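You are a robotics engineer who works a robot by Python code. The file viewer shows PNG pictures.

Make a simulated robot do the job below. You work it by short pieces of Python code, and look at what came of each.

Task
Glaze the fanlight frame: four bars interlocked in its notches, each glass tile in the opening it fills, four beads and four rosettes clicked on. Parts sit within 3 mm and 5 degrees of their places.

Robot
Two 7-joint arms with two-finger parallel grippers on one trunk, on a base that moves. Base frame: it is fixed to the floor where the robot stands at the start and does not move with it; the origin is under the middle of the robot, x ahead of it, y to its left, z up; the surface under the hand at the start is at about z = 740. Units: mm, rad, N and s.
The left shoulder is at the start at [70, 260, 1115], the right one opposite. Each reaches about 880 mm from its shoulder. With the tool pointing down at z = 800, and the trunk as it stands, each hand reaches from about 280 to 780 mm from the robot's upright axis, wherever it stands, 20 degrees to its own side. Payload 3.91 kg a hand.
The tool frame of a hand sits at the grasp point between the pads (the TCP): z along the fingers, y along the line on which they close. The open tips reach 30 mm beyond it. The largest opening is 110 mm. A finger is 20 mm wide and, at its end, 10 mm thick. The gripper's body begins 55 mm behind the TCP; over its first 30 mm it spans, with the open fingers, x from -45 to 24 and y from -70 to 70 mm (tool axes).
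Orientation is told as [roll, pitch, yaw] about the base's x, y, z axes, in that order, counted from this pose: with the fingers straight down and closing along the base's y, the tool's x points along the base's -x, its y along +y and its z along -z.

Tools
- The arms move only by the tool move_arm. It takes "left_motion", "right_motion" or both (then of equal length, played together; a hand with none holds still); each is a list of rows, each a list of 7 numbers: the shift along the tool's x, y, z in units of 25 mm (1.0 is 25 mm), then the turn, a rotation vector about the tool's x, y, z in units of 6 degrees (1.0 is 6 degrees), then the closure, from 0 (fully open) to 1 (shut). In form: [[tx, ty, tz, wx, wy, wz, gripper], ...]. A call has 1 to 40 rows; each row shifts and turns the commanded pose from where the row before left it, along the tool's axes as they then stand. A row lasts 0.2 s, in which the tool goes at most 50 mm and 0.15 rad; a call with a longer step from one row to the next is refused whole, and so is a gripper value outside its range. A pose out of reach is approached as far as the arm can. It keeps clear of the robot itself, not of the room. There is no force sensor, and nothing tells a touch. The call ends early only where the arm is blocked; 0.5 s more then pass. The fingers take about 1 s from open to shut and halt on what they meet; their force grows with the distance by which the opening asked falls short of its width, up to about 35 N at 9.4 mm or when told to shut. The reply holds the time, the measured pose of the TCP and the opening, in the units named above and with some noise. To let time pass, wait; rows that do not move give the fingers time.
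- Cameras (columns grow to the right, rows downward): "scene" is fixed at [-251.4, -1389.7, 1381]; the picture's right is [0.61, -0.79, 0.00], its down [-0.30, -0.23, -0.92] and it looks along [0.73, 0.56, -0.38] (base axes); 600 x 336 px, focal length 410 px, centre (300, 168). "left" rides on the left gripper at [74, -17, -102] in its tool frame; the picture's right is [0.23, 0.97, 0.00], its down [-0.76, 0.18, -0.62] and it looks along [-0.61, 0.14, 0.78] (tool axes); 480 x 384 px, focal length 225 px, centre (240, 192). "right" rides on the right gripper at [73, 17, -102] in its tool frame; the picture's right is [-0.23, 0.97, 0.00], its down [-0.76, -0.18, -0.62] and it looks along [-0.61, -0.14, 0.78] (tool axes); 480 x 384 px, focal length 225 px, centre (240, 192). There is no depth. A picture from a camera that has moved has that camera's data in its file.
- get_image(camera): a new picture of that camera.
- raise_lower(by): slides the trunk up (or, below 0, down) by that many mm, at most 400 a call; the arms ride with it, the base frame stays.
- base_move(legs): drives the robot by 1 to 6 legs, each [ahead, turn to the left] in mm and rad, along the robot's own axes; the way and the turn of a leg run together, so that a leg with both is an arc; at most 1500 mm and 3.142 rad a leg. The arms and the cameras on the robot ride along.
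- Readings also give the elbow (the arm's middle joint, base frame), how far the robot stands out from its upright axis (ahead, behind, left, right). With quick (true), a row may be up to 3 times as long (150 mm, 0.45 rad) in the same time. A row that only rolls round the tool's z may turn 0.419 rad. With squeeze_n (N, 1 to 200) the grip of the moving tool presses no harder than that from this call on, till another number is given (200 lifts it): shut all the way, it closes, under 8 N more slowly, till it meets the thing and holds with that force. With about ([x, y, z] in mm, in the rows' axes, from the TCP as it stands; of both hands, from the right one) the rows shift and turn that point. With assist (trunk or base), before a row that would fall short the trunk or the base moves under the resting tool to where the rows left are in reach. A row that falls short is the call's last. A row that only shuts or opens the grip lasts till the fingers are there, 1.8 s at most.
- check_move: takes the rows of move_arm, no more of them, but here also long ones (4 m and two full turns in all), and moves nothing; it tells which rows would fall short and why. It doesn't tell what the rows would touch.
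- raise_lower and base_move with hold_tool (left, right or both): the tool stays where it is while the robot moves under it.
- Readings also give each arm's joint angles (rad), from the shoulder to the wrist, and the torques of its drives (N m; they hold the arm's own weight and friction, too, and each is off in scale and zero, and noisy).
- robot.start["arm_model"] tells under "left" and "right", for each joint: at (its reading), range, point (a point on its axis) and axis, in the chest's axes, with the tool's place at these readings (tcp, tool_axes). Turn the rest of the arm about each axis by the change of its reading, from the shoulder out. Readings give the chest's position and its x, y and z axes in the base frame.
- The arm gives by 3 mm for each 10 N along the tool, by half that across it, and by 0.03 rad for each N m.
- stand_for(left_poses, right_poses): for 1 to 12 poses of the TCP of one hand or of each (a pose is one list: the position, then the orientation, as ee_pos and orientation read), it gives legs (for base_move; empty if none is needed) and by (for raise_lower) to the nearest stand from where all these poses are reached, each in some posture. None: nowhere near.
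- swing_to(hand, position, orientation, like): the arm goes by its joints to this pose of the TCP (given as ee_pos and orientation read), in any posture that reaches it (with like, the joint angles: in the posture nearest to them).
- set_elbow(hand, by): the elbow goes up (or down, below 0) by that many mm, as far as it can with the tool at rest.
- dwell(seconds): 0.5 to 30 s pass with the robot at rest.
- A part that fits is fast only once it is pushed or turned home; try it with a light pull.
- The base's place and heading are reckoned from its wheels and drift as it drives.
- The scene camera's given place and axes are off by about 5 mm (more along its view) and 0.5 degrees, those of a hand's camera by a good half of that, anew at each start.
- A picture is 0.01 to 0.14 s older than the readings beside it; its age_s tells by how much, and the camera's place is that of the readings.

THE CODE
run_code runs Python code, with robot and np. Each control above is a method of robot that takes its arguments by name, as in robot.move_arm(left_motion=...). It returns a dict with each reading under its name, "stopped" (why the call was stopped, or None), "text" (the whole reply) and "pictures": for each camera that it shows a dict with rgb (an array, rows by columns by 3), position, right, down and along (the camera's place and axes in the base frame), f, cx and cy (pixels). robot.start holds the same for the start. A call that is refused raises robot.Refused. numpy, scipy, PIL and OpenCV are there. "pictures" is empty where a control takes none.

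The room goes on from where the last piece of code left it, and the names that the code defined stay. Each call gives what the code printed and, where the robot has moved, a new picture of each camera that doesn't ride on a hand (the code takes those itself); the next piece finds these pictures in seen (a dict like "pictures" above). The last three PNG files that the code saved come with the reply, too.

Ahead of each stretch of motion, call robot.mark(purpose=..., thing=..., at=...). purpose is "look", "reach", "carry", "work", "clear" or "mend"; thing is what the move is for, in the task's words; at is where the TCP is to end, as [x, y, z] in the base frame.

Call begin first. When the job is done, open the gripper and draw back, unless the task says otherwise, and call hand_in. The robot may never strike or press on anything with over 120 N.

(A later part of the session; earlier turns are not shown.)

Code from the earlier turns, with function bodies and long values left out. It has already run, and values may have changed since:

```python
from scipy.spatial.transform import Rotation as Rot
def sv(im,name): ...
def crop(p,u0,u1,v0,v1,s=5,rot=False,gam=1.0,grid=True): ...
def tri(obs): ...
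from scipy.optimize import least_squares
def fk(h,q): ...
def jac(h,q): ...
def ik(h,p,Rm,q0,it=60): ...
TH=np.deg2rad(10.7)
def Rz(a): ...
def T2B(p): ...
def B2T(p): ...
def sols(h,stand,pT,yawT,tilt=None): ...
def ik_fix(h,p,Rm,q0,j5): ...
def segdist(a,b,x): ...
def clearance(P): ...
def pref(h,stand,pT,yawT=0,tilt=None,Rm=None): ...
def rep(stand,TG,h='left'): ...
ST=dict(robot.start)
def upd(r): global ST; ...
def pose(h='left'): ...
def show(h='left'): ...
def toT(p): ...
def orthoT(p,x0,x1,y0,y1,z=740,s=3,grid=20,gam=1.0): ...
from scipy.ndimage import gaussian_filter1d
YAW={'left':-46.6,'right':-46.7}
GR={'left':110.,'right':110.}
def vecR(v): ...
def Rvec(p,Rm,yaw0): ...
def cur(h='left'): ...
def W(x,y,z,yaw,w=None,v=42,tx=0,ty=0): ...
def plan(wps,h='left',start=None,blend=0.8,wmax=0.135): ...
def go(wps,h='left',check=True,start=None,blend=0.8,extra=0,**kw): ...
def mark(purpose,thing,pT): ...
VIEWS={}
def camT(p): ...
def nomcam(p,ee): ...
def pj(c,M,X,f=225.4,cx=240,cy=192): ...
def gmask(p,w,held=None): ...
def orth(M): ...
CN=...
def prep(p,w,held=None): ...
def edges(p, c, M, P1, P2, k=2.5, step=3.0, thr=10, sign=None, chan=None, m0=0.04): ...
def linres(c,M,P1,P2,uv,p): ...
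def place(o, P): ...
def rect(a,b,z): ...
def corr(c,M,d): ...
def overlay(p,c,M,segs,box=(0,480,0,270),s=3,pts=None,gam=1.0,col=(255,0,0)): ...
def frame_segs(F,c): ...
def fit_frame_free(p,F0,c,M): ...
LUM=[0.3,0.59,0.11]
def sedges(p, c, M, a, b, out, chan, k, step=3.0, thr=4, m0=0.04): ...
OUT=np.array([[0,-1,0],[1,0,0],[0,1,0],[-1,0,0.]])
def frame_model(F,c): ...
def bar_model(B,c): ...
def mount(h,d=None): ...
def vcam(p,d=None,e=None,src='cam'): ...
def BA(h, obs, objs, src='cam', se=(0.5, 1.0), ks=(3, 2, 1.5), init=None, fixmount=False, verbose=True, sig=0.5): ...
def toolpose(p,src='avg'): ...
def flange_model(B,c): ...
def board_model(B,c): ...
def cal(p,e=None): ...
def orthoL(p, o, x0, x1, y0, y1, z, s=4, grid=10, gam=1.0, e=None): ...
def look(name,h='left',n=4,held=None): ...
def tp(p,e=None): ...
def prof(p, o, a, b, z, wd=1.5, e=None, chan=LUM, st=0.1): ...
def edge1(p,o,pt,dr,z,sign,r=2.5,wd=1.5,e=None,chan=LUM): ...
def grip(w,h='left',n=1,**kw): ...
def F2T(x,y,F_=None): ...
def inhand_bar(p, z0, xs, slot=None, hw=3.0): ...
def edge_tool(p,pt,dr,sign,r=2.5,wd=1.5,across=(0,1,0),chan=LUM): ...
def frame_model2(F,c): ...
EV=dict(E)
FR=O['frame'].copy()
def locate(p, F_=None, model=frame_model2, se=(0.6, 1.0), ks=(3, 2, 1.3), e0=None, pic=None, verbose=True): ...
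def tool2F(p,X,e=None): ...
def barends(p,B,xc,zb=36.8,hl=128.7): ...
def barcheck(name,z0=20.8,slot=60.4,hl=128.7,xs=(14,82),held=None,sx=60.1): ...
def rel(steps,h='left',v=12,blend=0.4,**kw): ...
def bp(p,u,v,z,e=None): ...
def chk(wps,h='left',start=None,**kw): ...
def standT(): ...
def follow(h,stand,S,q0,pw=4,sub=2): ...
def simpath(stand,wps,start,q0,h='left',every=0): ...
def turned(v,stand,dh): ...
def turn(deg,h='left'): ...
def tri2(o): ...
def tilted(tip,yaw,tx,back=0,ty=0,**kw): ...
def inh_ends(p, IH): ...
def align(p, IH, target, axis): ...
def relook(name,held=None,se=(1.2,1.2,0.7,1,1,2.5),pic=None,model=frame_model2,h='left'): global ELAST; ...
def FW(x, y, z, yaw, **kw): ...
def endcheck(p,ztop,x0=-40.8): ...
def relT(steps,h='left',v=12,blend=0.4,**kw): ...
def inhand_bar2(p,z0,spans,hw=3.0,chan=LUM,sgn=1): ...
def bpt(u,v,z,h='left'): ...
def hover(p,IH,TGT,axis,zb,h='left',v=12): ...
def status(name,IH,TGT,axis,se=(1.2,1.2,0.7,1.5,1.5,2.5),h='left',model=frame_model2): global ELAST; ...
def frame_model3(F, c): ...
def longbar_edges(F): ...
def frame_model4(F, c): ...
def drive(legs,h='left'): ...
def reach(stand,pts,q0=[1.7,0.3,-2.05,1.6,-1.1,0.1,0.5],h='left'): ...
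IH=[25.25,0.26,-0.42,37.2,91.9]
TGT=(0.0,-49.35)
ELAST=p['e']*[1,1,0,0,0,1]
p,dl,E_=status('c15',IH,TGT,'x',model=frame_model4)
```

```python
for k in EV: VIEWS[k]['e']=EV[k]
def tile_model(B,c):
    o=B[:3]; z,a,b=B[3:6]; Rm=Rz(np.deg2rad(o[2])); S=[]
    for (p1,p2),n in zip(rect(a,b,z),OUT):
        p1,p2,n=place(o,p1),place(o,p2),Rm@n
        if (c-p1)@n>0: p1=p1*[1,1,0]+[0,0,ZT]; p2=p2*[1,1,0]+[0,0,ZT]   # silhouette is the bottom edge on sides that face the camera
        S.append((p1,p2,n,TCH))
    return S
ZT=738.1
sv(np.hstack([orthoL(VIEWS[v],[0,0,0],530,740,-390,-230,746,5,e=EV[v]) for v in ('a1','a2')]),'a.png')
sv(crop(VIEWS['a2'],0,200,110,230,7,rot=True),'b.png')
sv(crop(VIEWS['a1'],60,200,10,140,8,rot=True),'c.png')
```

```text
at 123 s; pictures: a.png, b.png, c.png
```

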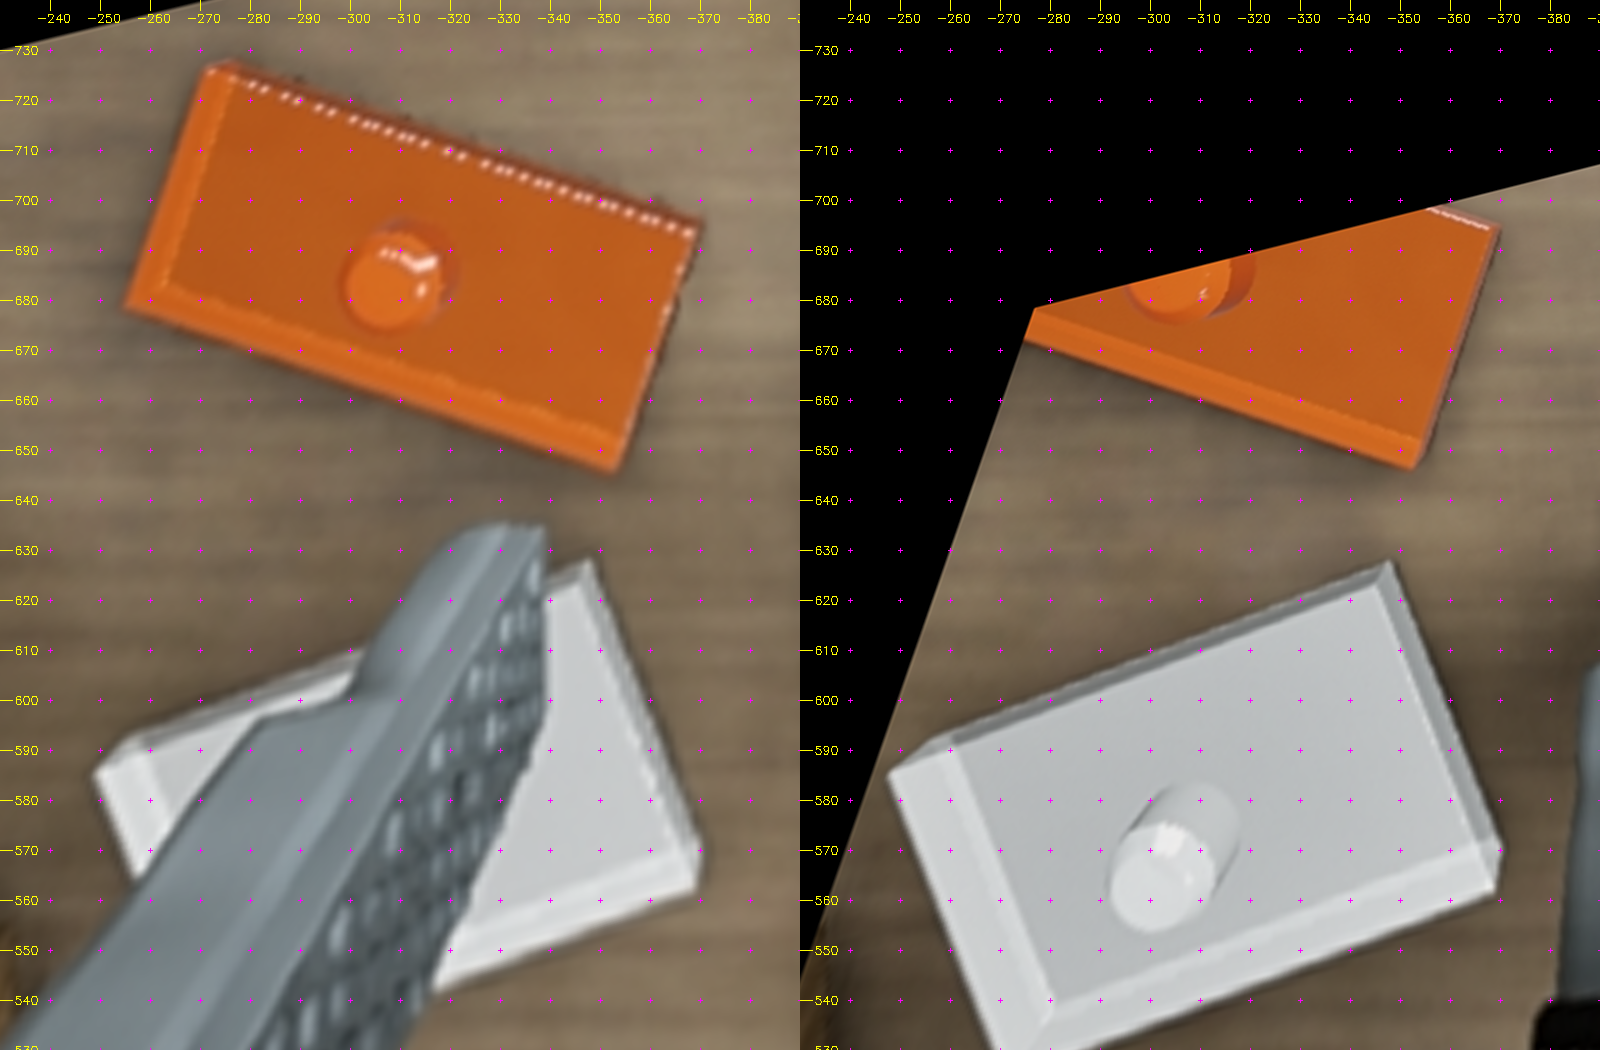

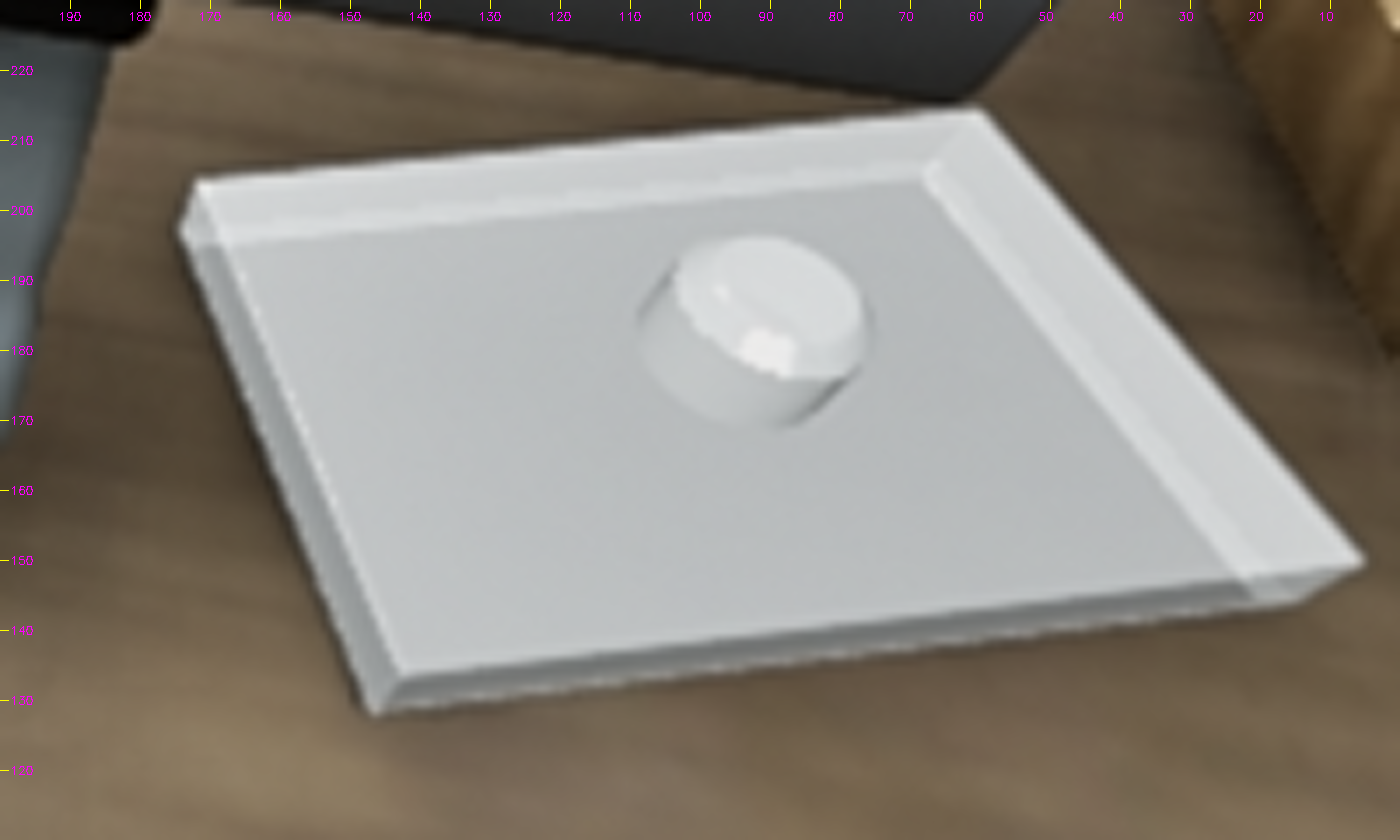

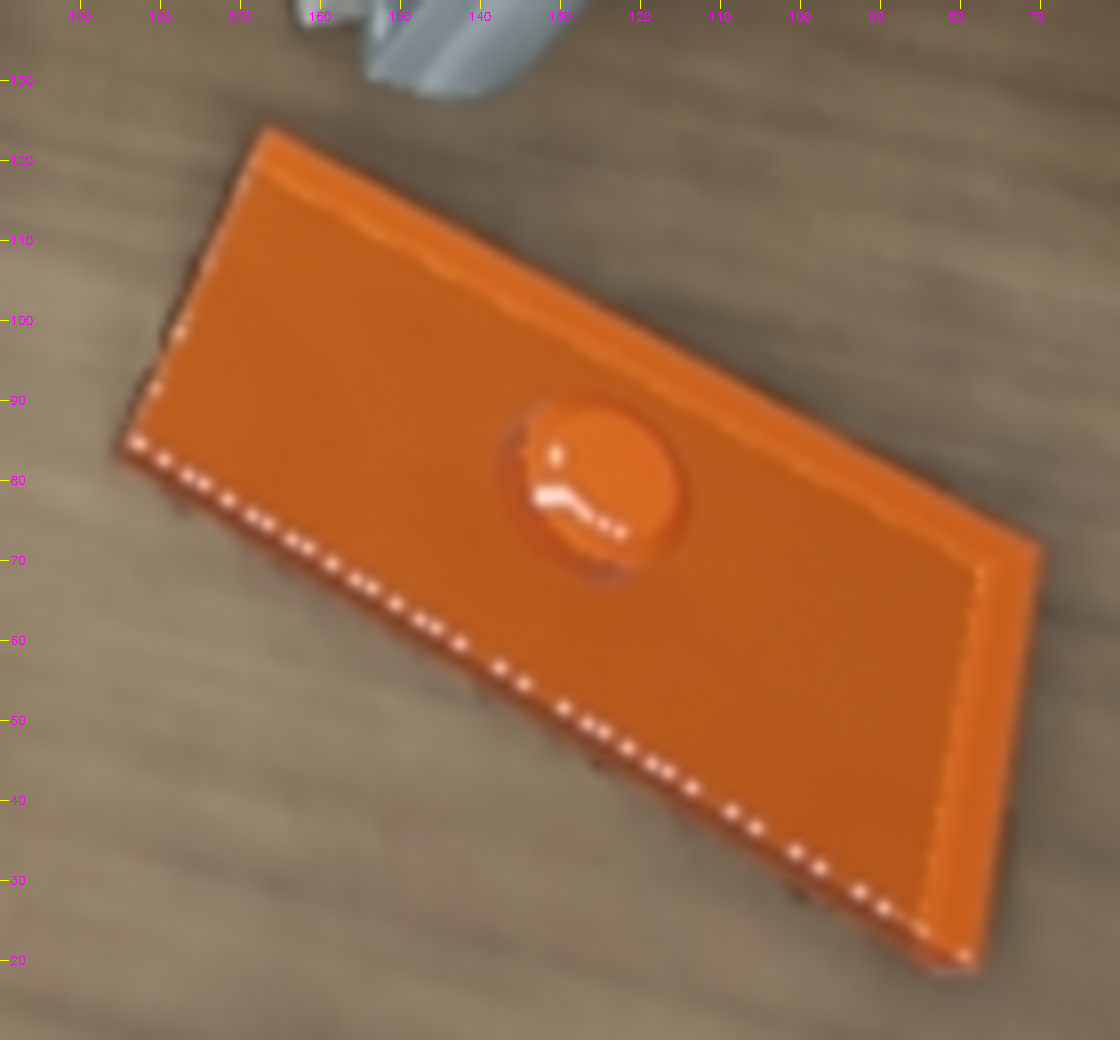

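```python
def make_tile_model(ch):
    def m(B,c):
        o=B[:3]; z,a,b=B[3:6]; zb=B[6] if len(B)>6 else ZT; Rm=Rz(np.deg2rad(o[2])); S=[]
        for (p1,p2),n in zip(rect(a,b,z),OUT):
            p1,p2,n=place(o,p1),place(o,p2),Rm@n
            if (c-p1)@n>0: p1=p1*[1,1,0]+[0,0,zb]; p2=p2*[1,1,0]+[0,0,zb]
            S.append((p1,p2,n,ch,dict(m0=0.08)))
        return S
    return m
for k in ('a1','a2','a3'): VIEWS[k]['se']=(0.25,0.4)
ob={'white':(make_tile_model(LUM),[575,-311,21,749,32,51,738.1],[5,5,5,5,5,5,0.3]),'orange':(make_tile_model([1,0,-1]),[686,-313,-18.3,749,25,51,738.1],[5,5,5,5,5,5,0.3])}
d_,E_,O_,MS=BA('left',{k:['white','orange'] for k in ('a1','a2','a3')},ob,'avg',fixmount=True,verbose=2,ks=(4,2.5,1.5),init=EV)
p=VIEWS['a2']; c,M=vcam(p,None,E_['a2'],'avg'); Wt=O_['white']
def circ(cx,cy,z,r,n=24): t=np.linspace(0,2*np.pi,n+1); P=np.c_[cx+r*np.cos(t),cy+r*np.sin(t),np.full(n+1,z)]; return list(zip(P[:-1],P[1:]))
sg=[s[:2] for s in ob['white'][0](Wt,c)]+[(place(Wt,a),place(Wt,b)) for a,b in rect(Wt[4],Wt[5],Wt[3])]+circ(Wt[0],Wt[1],Wt[3],10)+circ(Wt[0],Wt[1],Wt[3]+10,8)
sv(overlay(p,c,M,sg,box=(0,200,110,230),s=7),'a.png')
```

```text
a1 [ 0.35  0.45  0.04  0.2  -0.13 -0.11]
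   a2 [-0.2  -0.21  0.01  0.01  0.02  0.25]
   a3 [-0.15 -0.24 -0.19 -0.09  0.03 -0.23]
   white [ 575.2  -311.09   21.19  751.32   29.13   49.6   738.1 ] +- [1.29 0.95 0.2  2.22 0.88 1.33 0.3 ]
   orange [ 685.55 -310.2   -18.52  745.2    24.7    51.4   738.32] +- [0.36 0.64 0.15 2.01 0.52 0.49 0.3 ]
       a1 white 0 11 0.0 0.06
       a1 white 3 8 -0.03 0.07
       a1 orange 0 11 0.65 0.08
       a1 orange 1 6 -1.3 0.11
       a1 orange 2 14 -0.0 0.06
       a1 orange 3 30 -0.05 0.09
       a2 white 0 18 -0.19 0.07
       a2 white 1 35 0.34 0.07
       a2 white 2 13 -0.0 0.03
       a2 white 3 15 0.04 0.07
       a2 orange 0 23 0.14 0.06
       a2 orange 1 3 0.07 0.01
       a2 orange 3 52 0.05 0.11
       a3 white 0 19 0.2 0.04
       a3 white 1 39 -0.3 0.08
       a3 orange 0 26 -0.33 0.1
       a3 orange 1 4 0.12 0.09
       a3 orange 3 44 -0.0 0.1
at 123 s; pictures: a.png
```

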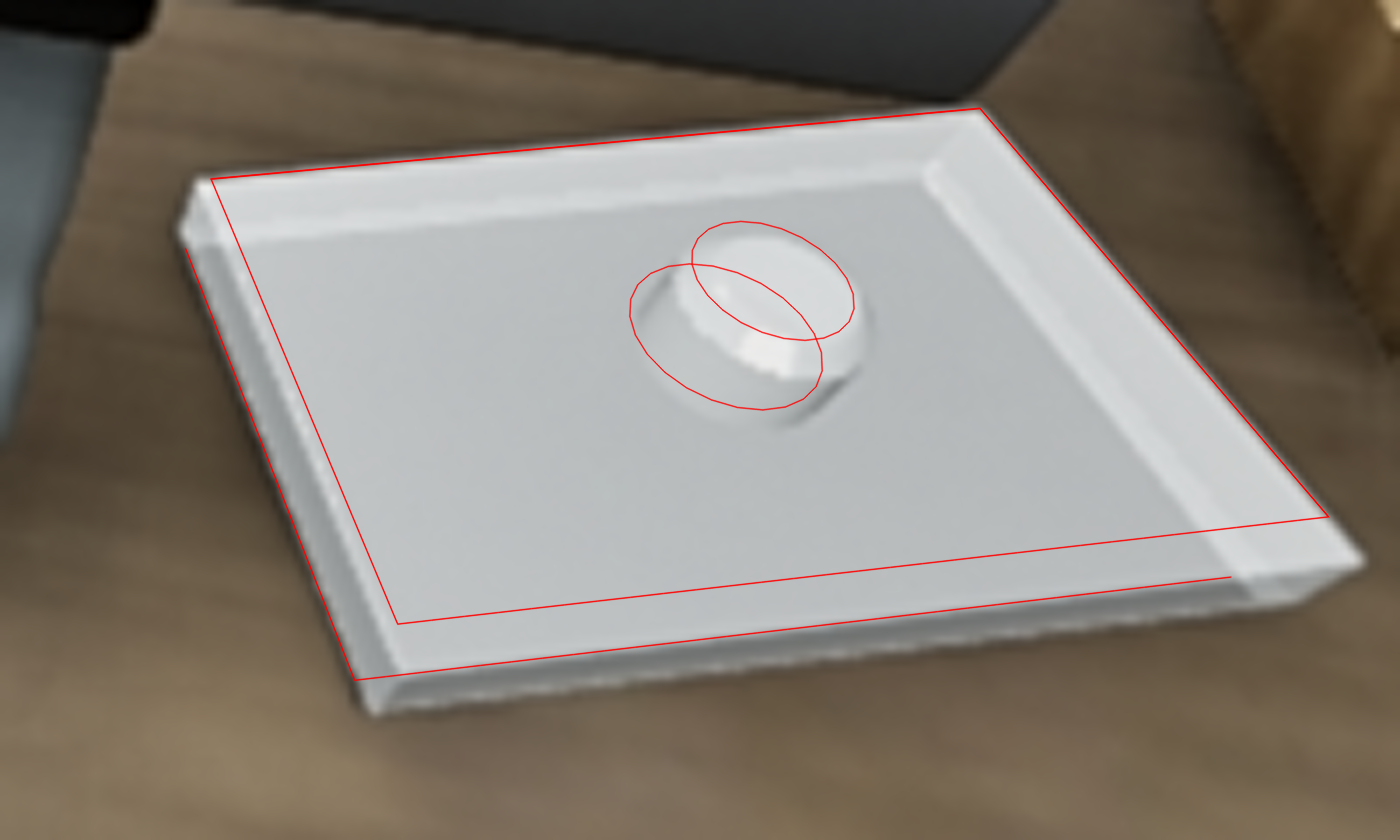

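```python
p=VIEWS['a2']; c,M=vcam(p,None,EV['a2'],'avg')
top=np.array([(171.8,204.3),(59.5,214.8),(5,150),(142.5,133.8)]); bot=np.array([(174.7,197),(67.5,205),(14.5,144),(146.7,128)])
def cr(B,z,ins=0): return place(B,[[-B[4]+ins,-B[5]+ins,z],[-B[4]+ins,B[5]-ins,z],[B[4]-ins,B[5]-ins,z],[B[4]-ins,-B[5]+ins,z]])
s=least_squares(lambda B:np.r_[(pj(c,M,cr(B,B[3]))-top).ravel(),(pj(c,M,cr(B,738.1,B[6]))-bot).ravel()],[577,-310,21,749,32,51,0]); Wt=s.x; print(Wt,s.fun)
sg=[(a,b) for z in (Wt[3],738.1) for a,b in zip(cr(Wt,z),np.roll(cr(Wt,z),1,0))]+circ(Wt[0],Wt[1],Wt[3],10)+circ(Wt[0],Wt[1],Wt[3]+8,9.5)+circ(Wt[0],Wt[1],Wt[3]+10,7)
sv(overlay(p,c,M,sg,box=(0,200,110,230),s=7),'a.png')
sv(crop(p,65,120,160,205,22,rot=True,gam=3),'b.png')
sv(crop(VIEWS['d1'],345,435,85,165,12,rot=True,gam=0.8),'c.png')
```

```text
[ 575.37 -309.12   21.23  748.27   32.25   51.6    -0.04] [-0.28 -0.2   0.21 -0.35 -0.4   0.05 -0.1  -0.09 -0.39 -0.4  -0.93  1.85  1.09 -0.39  0.57 -0.26]
at 123 s; pictures: a.png, b.png, c.png
```

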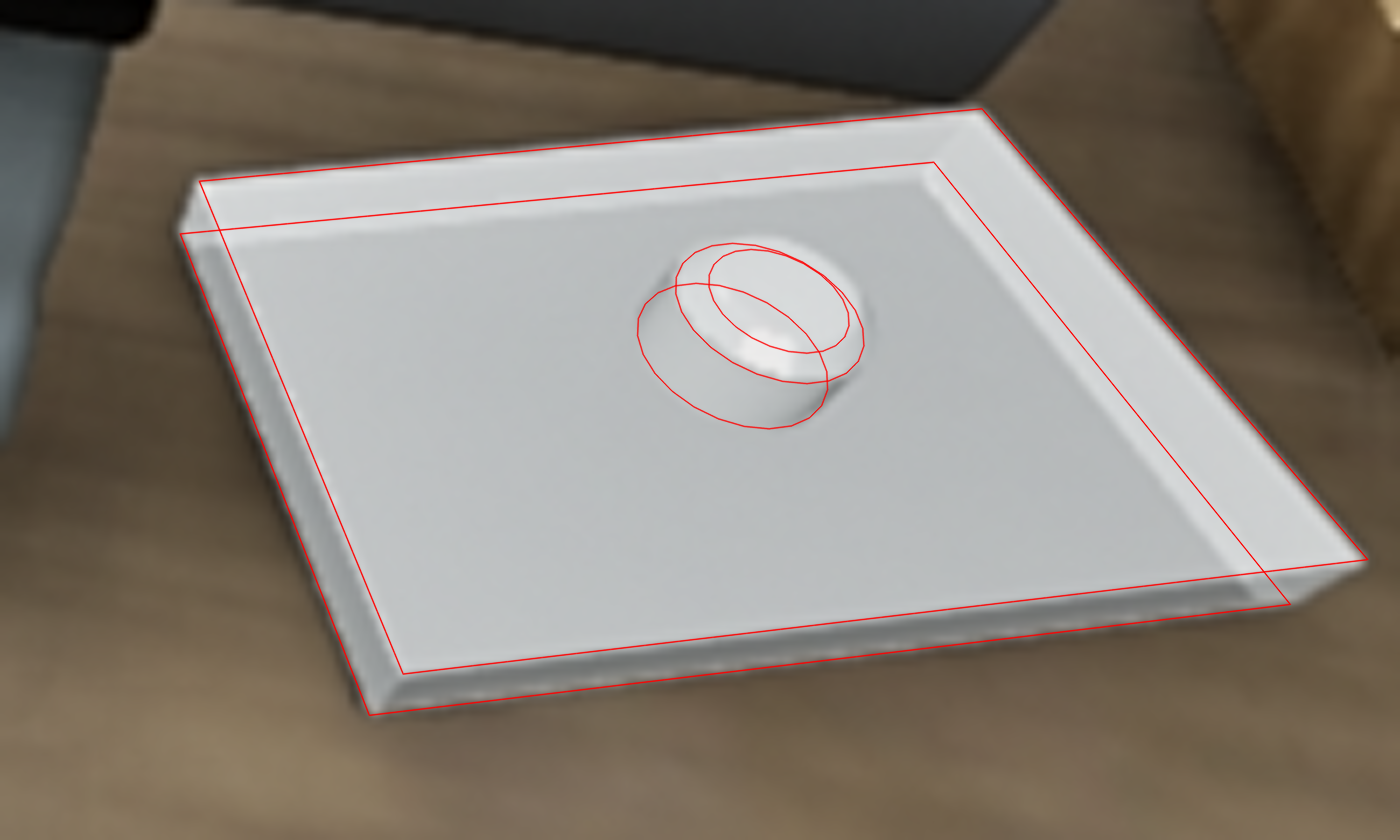

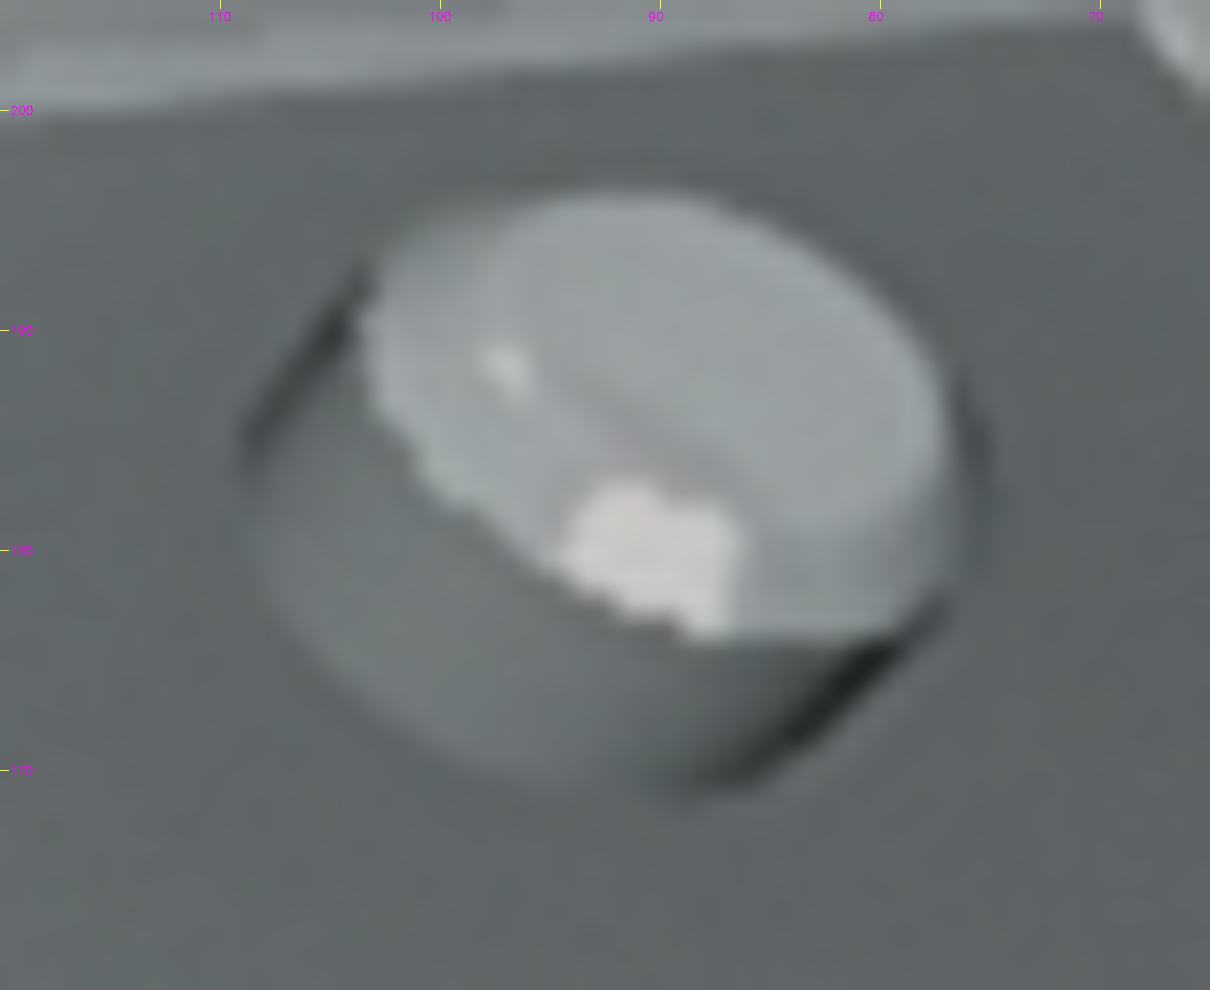

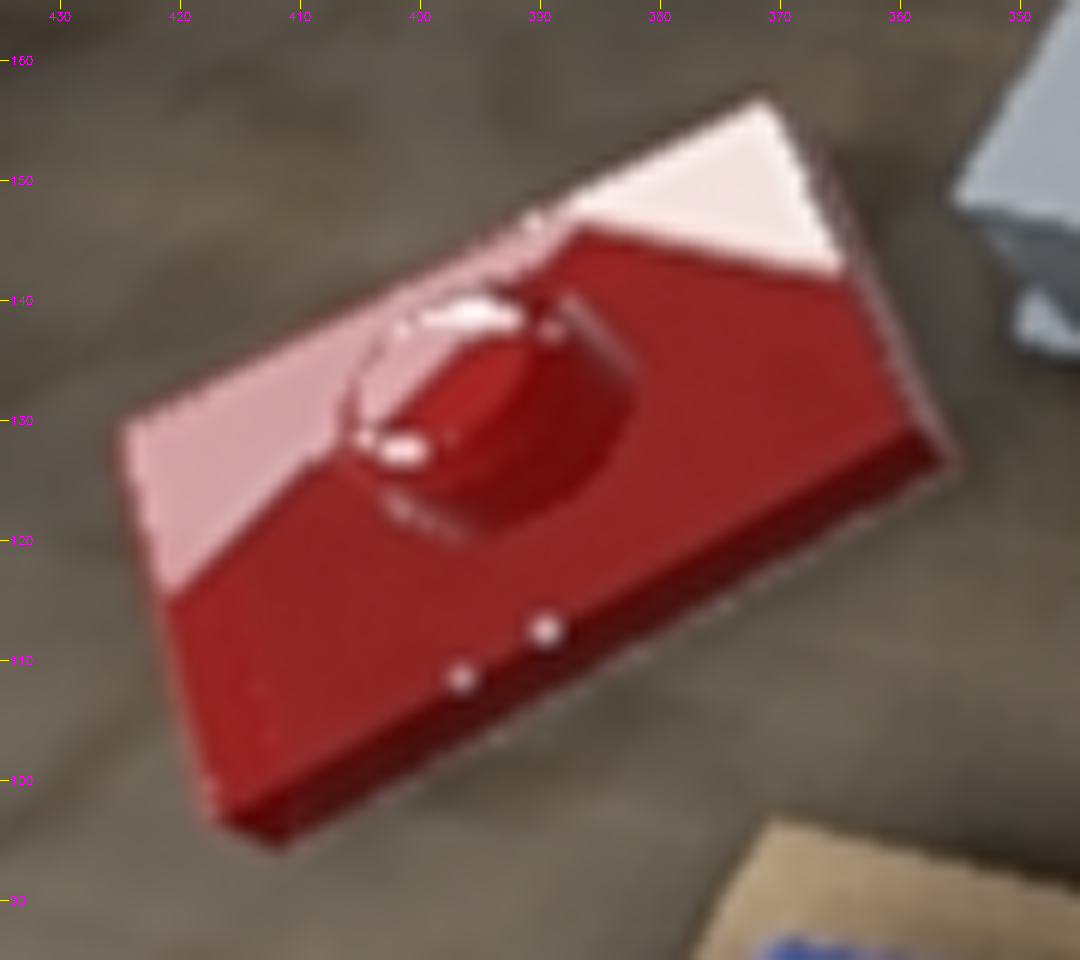

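```python
ODO=np.zeros(3)   # bench = Rz(ODO[0]) * (odometry in bench axes) + ODO[1:]
def B2T(p,odo=None):
    o=ODO if odo is None else odo; return Rz(o[0]-TH)@np.asarray(p,float)+[o[1],o[2],0]
def T2B(p): return Rz(TH-ODO[0])@(np.asarray(p,float)-[ODO[1],ODO[2],0])
def toT(p):
    o=p.get('odo',np.zeros(3)); q=dict(p); q['position']=B2T(p['position'],o)
    for k in ['right','down','along']: q[k]=Rz(o[0]-TH)@np.asarray(p[k],float)
    return q
def toolpose(p,src='avg'):
    cn,Mn=CN[p['hand']]; o=p.get('odo',np.zeros(3)); c,M=camT(p); Rc=M@Mn.T
    if 'ee' not in p: return c-Rc@cn,Rc
    pe,Re=B2T(p['ee'][0],o),Rz(o[0]-TH)@p['ee'][1]; Ra=orth(Rc+Re); return 0.5*(pe+c-Ra@cn),Ra
def cur(h='left'):
    p,Rm=pose(h); return Rvec(B2T(p),Rz(ODO[0]-TH)@Rm,YAW[h])
def show(h='left'): print(h,'t',ST['time'],'T',cur(h),'w',ST[h+'_width'],'q',ST[h+'_joint angles'],'elb',np.round(B2T(ST[h+'_elbow'])),'chest',ST['chest position'][2])
def standT():
    x,y,hd=ST['robot x, y, heading']; p=B2T([x,y,0]); return (p[0],p[1],hd-TH+ODO[0],ST['chest position'][2])
def look(name,h='left',n=4,held=None):
    ps=[robot.get_image(camera=h)['pictures'][h] for i in range(n)]
    p=dict(ps[-1]); p['rgb']=np.mean([np.asarray(q['rgb'],float) for q in ps],0)
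    p['hand']=h; p['ee']=pose(h); p['odo']=ODO.copy(); prep(p,ST[h+'_width'],held); VIEWS[name]=p; return p
def absorb(p,gain=1.0):
    # fold this view's planar correction into the odometry transform
    global ODO,ELAST
    e=p['e']*gain; P=toolpose(p)[0]; th=e[5]/1000; o=p.get('odo',np.zeros(3))
    t=Rz(th)@(np.array([o[1],o[2],0])-P*[1,1,0])+P*[1,1,0]+[e[0],e[1],0]
    ODO=np.array([o[0]+th,t[0],t[1]]); ELAST=np.zeros(6)
def viewT(p):
    c,M=vcam(p,None,p.get('e'),'avg'); q=dict(p); q['position']=c; q['right'],q['down'],q['along']=M.T; return q
def tri2(o): return tri([(viewT(VIEWS[k]),u,v) for k,u,v in o])
def oL(p,x0,x1,y0,y1,z,s=4,o=(0,0,0),grid=10,gam=1.0): return orthoL(p,o,x0,x1,y0,y1,z,s,grid,gam,e=p.get('e'))
def plan(wps,h='left',start=None,blend=0.8,wmax=0.135):
    a=cur(h) if start is None else np.array(start,float); g=GR[h]
    K=[np.array(a)]; Tn=[0.]; G=[]
    for w in wps:
        g0=g; g=g if w['w'] is None else w['w']; d=w['v6']-K[-1]
        n=max(np.linalg.norm(d[:3])/w['v'],np.deg2rad(np.linalg.norm(d[3:6]))/wmax,abs(g-g0)/30,0.3)
        K.append(w['v6']); Tn.append(Tn[-1]+n); G.append(g)
    K=np.array(K); pad=1.5*blend; N=max(int(np.ceil(Tn[-1]+2*pad-0.5)),1)
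    tt=np.linspace(-pad-4,Tn[-1]+pad+4,4000)
    Y=np.stack([np.interp(tt,Tn,K[:,i]) for i in range(6)],1)
    if blend>0: Y=gaussian_filter1d(Y,0.6*blend/(tt[1]-tt[0]),axis=0,mode='nearest')
    ts=np.linspace(-pad,Tn[-1]+pad,N+1)
    S=np.stack([np.interp(ts,tt,Y[:,i]) for i in range(6)],1); S[0]=K[0]; S[-1]=K[-1]
    gs=[GR[h]]+[G[min(max(np.searchsorted(Tn,t0,side='right')-1,0),len(G)-1)] for t0 in ts[:-1]]; gs[-1]=G[-1]; S=np.c_[S,gs]
    rows=[]
    for i in range(N):
        Ra,Rb=vecR(S[i]),vecR(S[i+1])
        rows.append(np.r_[Ra.T@(S[i+1,:3]-S[i,:3])/25,np.rad2deg(Rot.from_matrix(Ra.T@Rb).as_rotvec())/6,np.clip(1-S[i+1,6]/110,0,1)].tolist())
    return rows,S
absorb(VIEWS['c15']); print(ODO,cur(),tp(VIEWS['c15'],VIEWS['c15']['e']))
a=cur(); a[4:]=0
mark('clear','second short bar',[a[0],a[1],830])
grip(22)
mark('reach','white tile',[575,-309,781])
wps=[W(a[0],a[1],825,a[3],v=25),W(600,-560,900,-175,w=34),W(590,-400,850,-165),W(578,-310,812,-159.6,v=35)]
print(simpath(standT(),wps,a,ST['left_joint angles']))
go(wps[:2],start=a)
p=look('g1'); locate(p,se=(2,2,0.7,1.2,1.2,3),model=frame_model3); sv(oL(p,-120,120,-160,160,766.7,4.5,o=FR),'a.png')
def barpos(p):
    out={}
    for nm,x in (('E',-40),('A',32)): out[nm]=[np.mean([edge1(p,FR,(x+s*3,y),(1,0),766.7,-s,e=p['e'],r=1.5,wd=5) for s in (-1,1)]).round(2) for y in (-90,5,95)]
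    for nm,y in (('C',-49.2),('D',60.5)): out[nm]=[np.mean([edge1(p,FR,(x,y+s*3),(0,1),766.7,-s,e=p['e'],r=1.5,wd=5) for s in (-1,1)]).round(2) for x in (-65,-4,60)]
    return {k:np.array(v).tolist() for k,v in out.items()}
print(barpos(p))
```

```text
[-0.01  4.4   3.3 ] [ 550.68 -656.19  786.8  -179.63   -0.17    0.06] [ 551.47 -656.12  788.46 -179.61   -0.13    0.03]
left t 123.5 T [ 552.22 -657.63  786.8  -179.63   -0.17    0.06] w 22.4 q [1.55, -0.175, -2.094, 1.073, -1.093, 0.218, 0.501] elb [ 585. -441. 1151.] chest 1173.6
{'bad': [], 'post': 77, 'wall': 583, 'q': array([ 1.66,  0.62, -2.2 ,  2.39, -1.1 , -0.36,  1.2 ]), 'elb': array([ 755.28, -198.26, 1184.45]), 'margin': array([1.13, 0.24, 0.36, 0.12, 0.33, 1.65, 1.81])}
rows 7 err [0.5, -1.51, -3.5, 0.29, -0.01, 0.11]
left t 125.4 T [ 600.5  -561.51  896.5  -174.71   -0.01    0.11] w 34.4 q [1.778, 0.18, -1.96, 1.623, -1.21, 0.187, 0.716] elb [ 681. -349. 1238.] chest 1171.3
locate e [-0.54 -0.61  0.62 -0.15  0.77 -0.33] sd [0.15 0.2  0.14 0.99 0.95 0.72] n 401 med|r| 0.09
{'E': [-40.39, -40.44, -40.46], 'A': [32.04, 31.98, 31.85], 'C': [-47.64, -48.49, -48.51], 'D': [58.4, 61.26, 61.27]}
at 125 s; pictures: scene, a.png
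```

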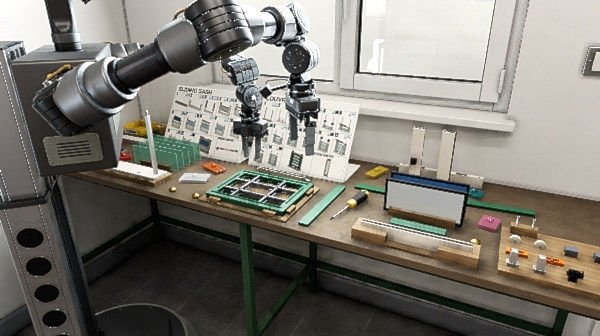

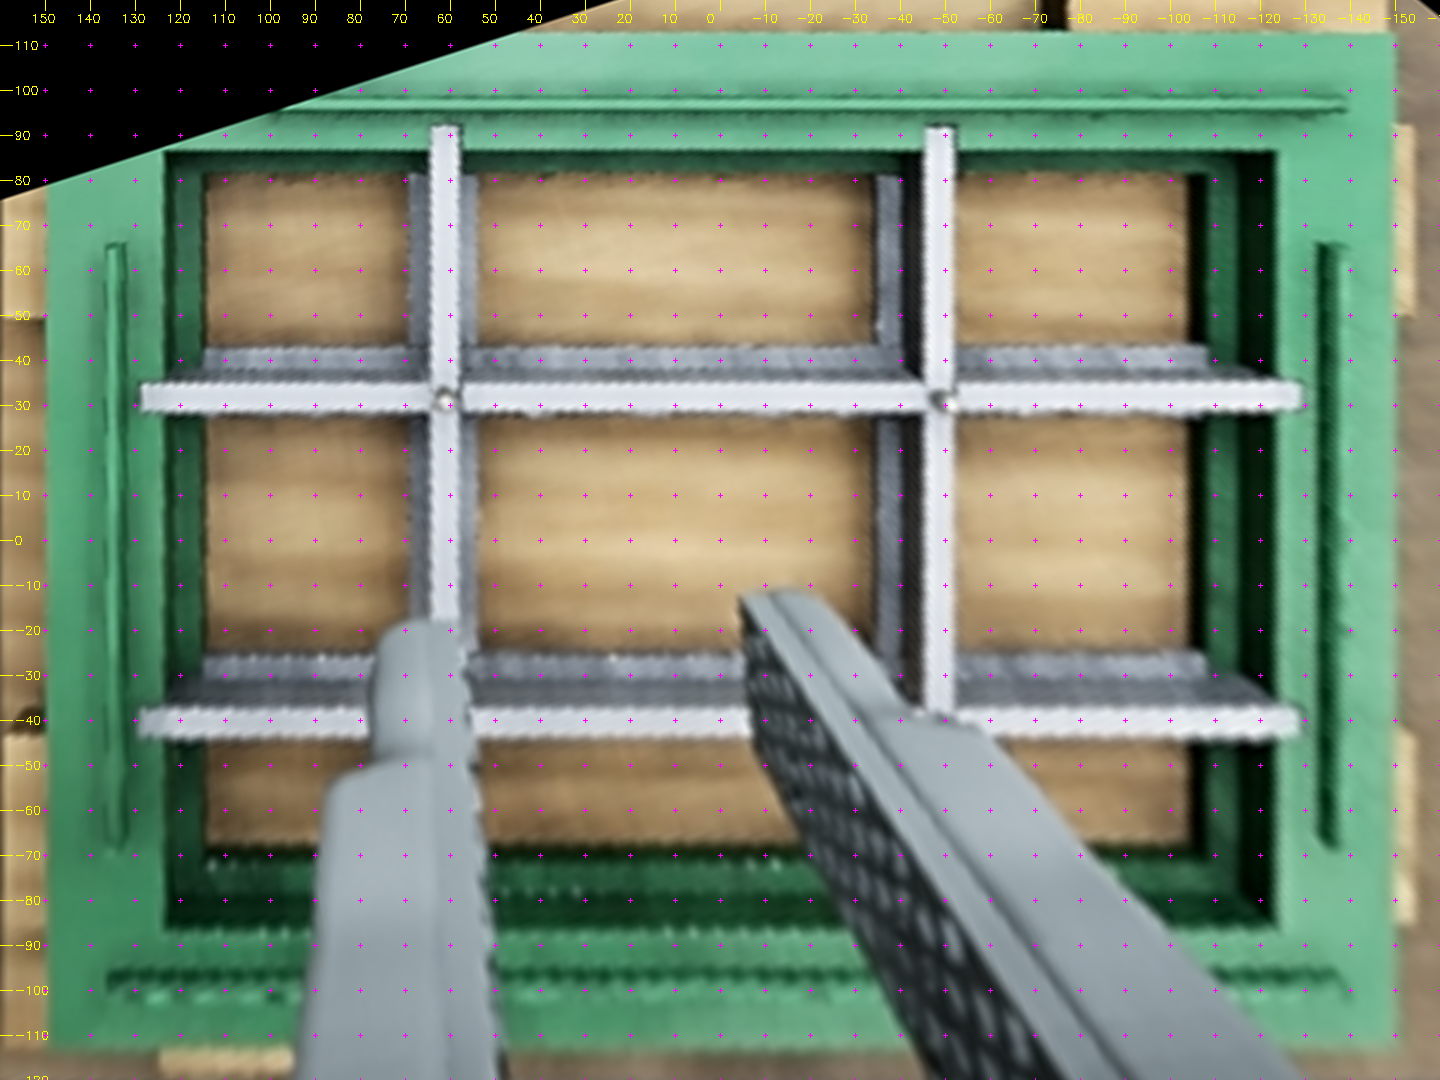

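```python
absorb(VIEWS['g1'])
BP=dict(E=-40.35,A=32.0,C=-48.6,D=61.2)
ROW={'near':(-86.85,BP['E']-3),'mid':(BP['E']+3,BP['A']-3),'far':(BP['A']+3,86.85)}; COL={'left':(BP['D']+3,123.67),'mid':(BP['C']+3,BP['D']-3),'right':(-123.67,BP['C']-3)}
def frame_model5(F,c):
    o=F[:3]; z=F[3]; Rm=Rz(np.deg2rad(o[2])); S=frame_model(F,c)
    for s in (-1,1):
        for x in (BP['E'],BP['A']):
            for y0,y1 in COL.values(): S.append((place(o,[x+s*3.05,y0+2,z]),place(o,[x+s*3.05,y1-2,z]),Rm@np.array([s,0,0.]),LUM))
        for y in (BP['C'],BP['D']):
            for x0,x1 in ROW.values(): S.append((place(o,[x0+2,y+s*3.05,z]),place(o,[x1-2,y+s*3.05,z]),Rm@np.array([0,s,0.]),LUM))
    return S
go(wps[2:],start=tp(VIEWS['g1'],VIEWS['g1']['e']))
p=look('w1'); print(tp(p))
def boxsegs(B,zb):
    return [(a,b) for z in (B[3],zb) for a,b in zip(cr(B,z),np.roll(cr(B,z),1,0))]
c,M=vcam(p,None,None,'avg'); Wt=np.array([575.4,-309.1,21.2,749.3,32,51.2])
sv(overlay(p,c,M,boxsegs(Wt,739.6),box=(120,380,30,250),s=5),'a.png'); sv(crop(p,120,380,30,250,5,rot=True),'b.png')
```

```text
rows 9 err [-1.29, 3.02, 0.9, -0.11, -0.02, 0.05]
left t 127.6 T [ 576.71 -306.98  812.9  -159.71   -0.02    0.05] w 34.4 q [1.621, 0.663, -2.114, 2.409, -1.182, -0.344, 1.208] elb [ 756. -184. 1170.] chest 1169.3
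[ 576.46 -307.73  813.65 -159.65   -0.01    0.08]
at 128 s; pictures: scene, a.png, b.png
```

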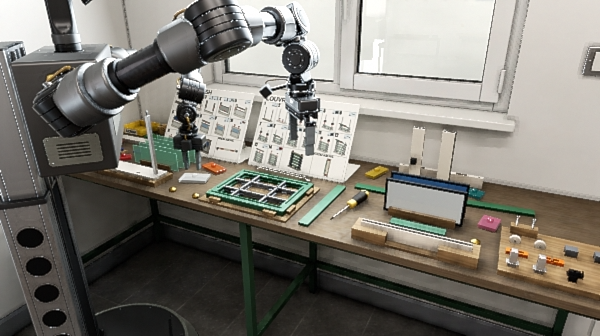

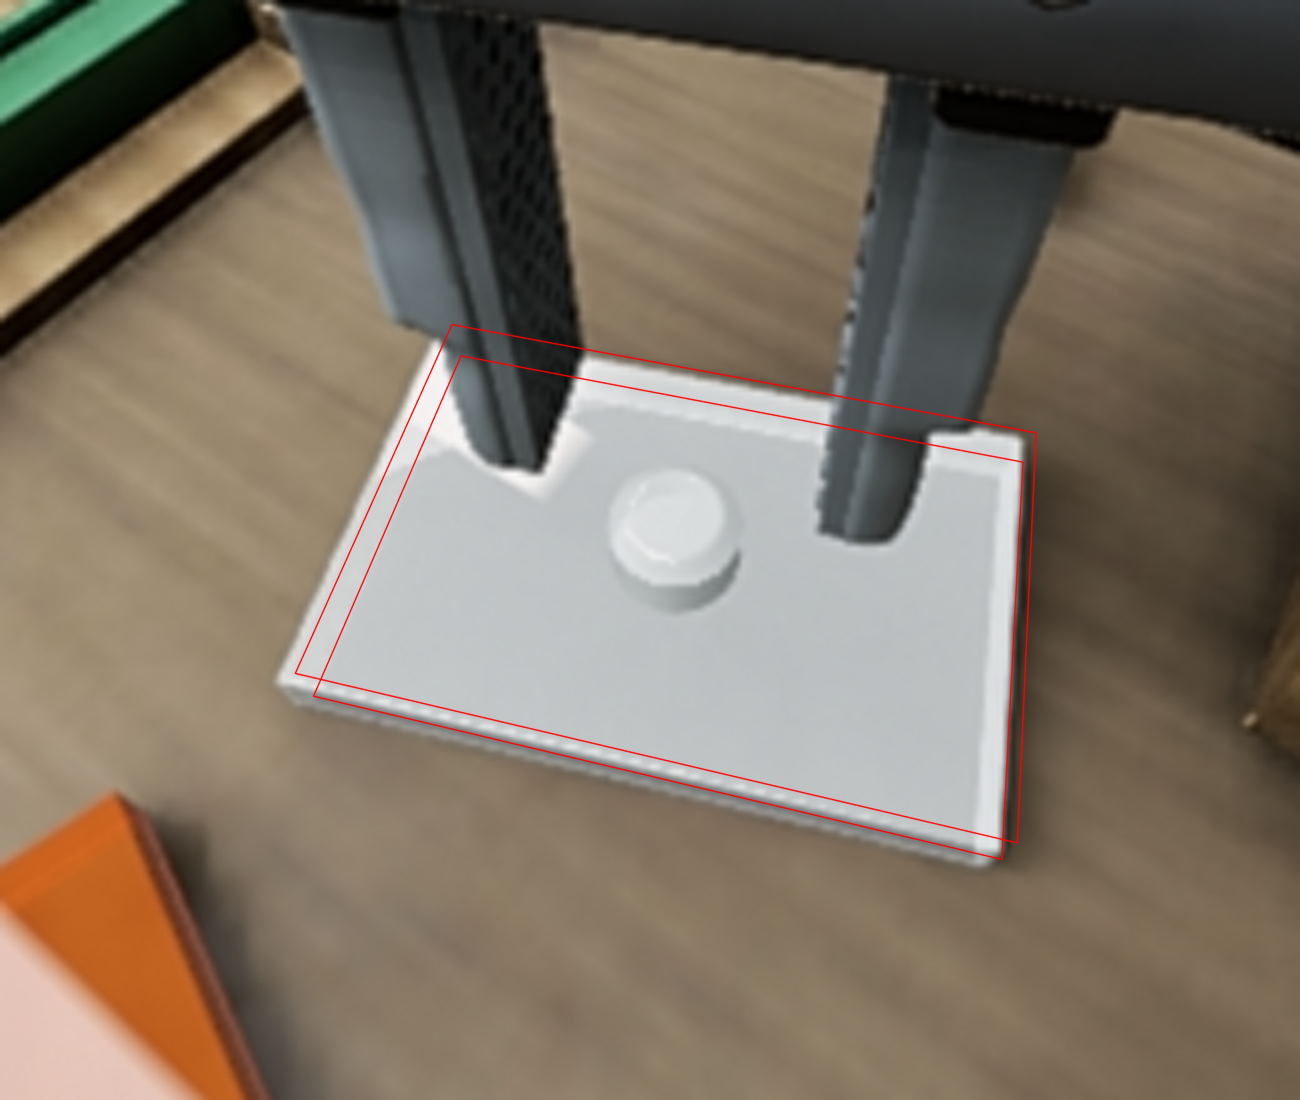

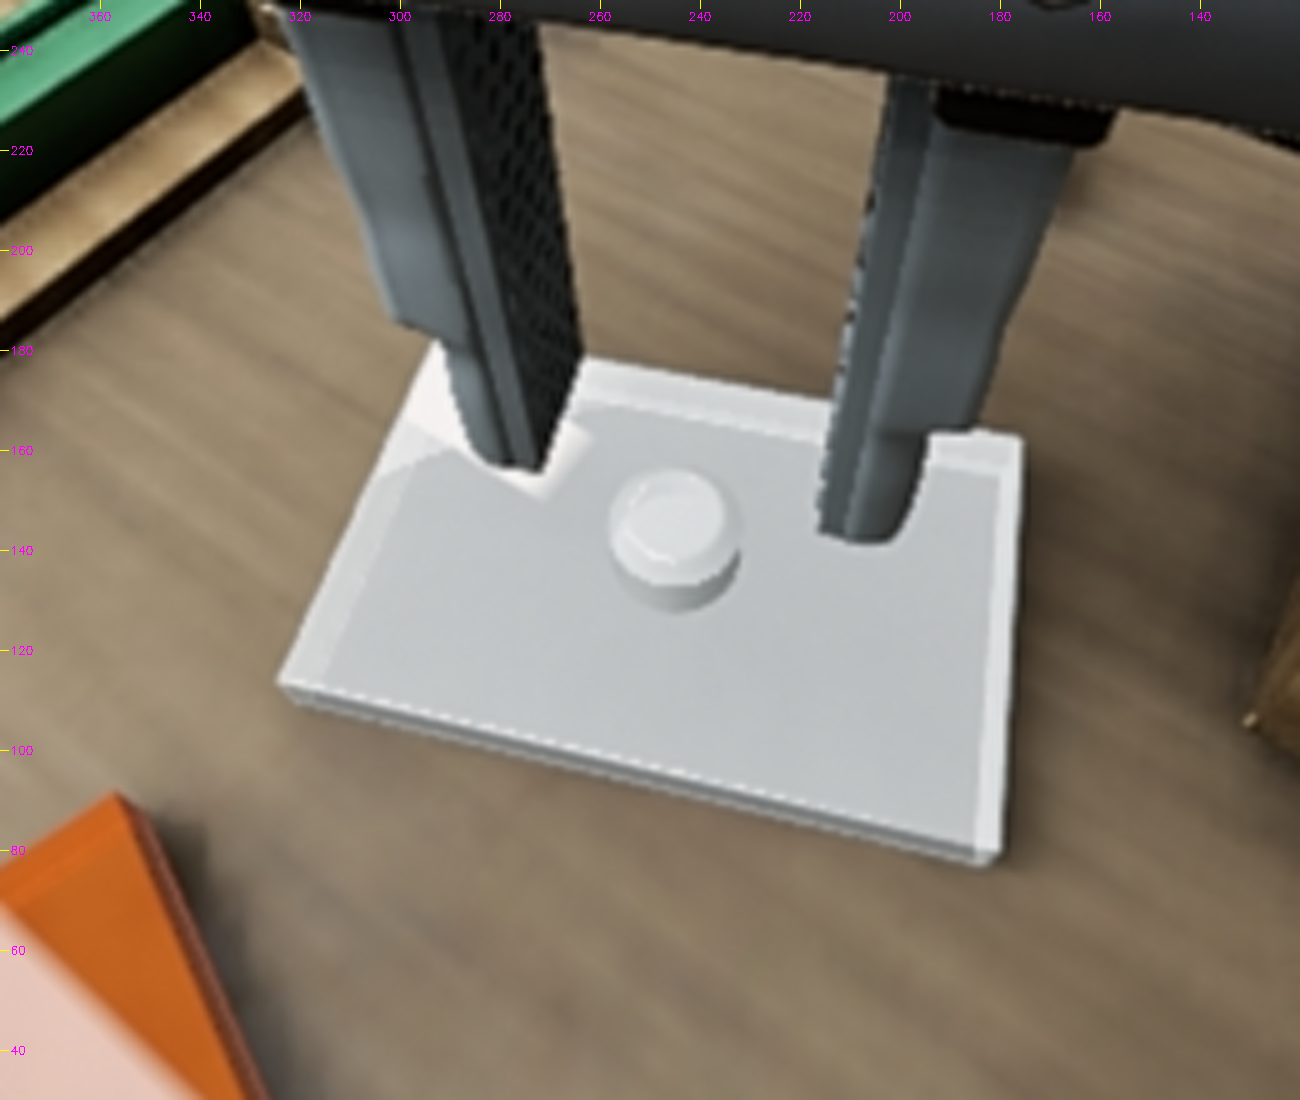

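```python
TH_T=11.2; ZTOP=738.1+TH_T
def fit_box(p,c,M,B0,chan,free=(0,1,2),ks=(5,3,1.8,1.3),up=1,facing='bottom',th=TH_T-1.5,fchan=None,skip=(),m0=0.1,prior=None):
    # B: x,y,ang,ztop,a,b in the axes that c,M are given in; up=+1 bench axes, -1 tool axes
    B=np.array(B0,float); free=list(free)
    def sg(B):
        S=[]; Rm=Rz(np.deg2rad(B[2]))
        for i,((p1,p2),n) in enumerate(zip(rect(B[4],B[5],B[3]),OUT)):
            p1,p2,n=place(B,p1),place(B,p2),Rm@n; ch=chan
            if fac[i]:
                ch=chan if fchan is None else fchan
                if facing=='bottom': p1=p1-[0,0,up*th]; p2=p2-[0,0,up*th]
            S.append((p1,p2,n,ch))
        return S
    for it,k in enumerate(ks):
        Rm=Rz(np.deg2rad(B[2])); fac=[(c-place(B,r[0]))@(Rm@n)>0 for r,n in zip(rect(B[4],B[5],B[3]),OUT)]
        S=sg(B); U=[np.zeros((0,2)) if (i in skip or (fac[i] and facing=='skip')) else sedges(p,c,M,a,b,n,ch,k,step=2,thr=2.5,m0=m0) for i,(a,b,n,ch) in enumerate(S)]
        def f(x,parts=False):
            Bx=B.copy(); Bx[free]=x; r=[linres(c,M,s[0],s[1],u,p) if len(u) else np.zeros(0) for s,u in zip(sg(Bx),U)]
            return r if parts else np.concatenate(r+[(x-np.array(B0)[free])*0.03])
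        s_=least_squares(f,B[free],loss='soft_l1',f_scale=0.2); B[free]=s_.x
    print('box',B,[(len(r),round(float(np.median(r)),2),round(float(np.std(r)),2),'F' if fc else '') if len(r) else None for r,fc in zip(f(s_.x,True),fac)])
    return B,np.vstack(U)
def showbox(p,c,M,B,U,name,up=1,th=TH_T-1.5,s=5,gam=1.0,extra=()):
    uv=pj(c,M,np.vstack([cr(B,B[3]),cr(B,B[3]-up*th)])); u0,v0=np.maximum(uv.min(0)-20,0).astype(int); u1,v1=np.minimum(uv.max(0)+20,[480,384]).astype(int)
    s=int(min(8,1200/(u1-u0),1000/(v1-v0))); sv(overlay(p,c,M,boxsegs(B,B[3]-up*th)+list(extra),box=(u0,u1,v0,v1),s=max(s,2),pts=U,gam=gam),name)
p=VIEWS['w1']; c,M=vcam(p,None,None,'avg')
B,U=fit_box(p,c,M,[577,-311,21.2,ZTOP,32,51.2],LUM,free=(0,1,2,4,5),fchan=[-1,0,1.3]); showbox(p,c,M,B,U,'a.png',extra=circ(B[0],B[1],ZTOP,10)+circ(B[0],B[1],ZTOP+11,7)); WT=B
```

```text
box [ 577.62 -310.45   21.16  749.3    32.08   51.22] [(23, 0.0, 0.09, ''), (56, -0.01, 0.06, 'F'), (33, -0.01, 0.1, ''), (19, 0.01, 0.07, '')]
at 128 s; pictures: a.png
```

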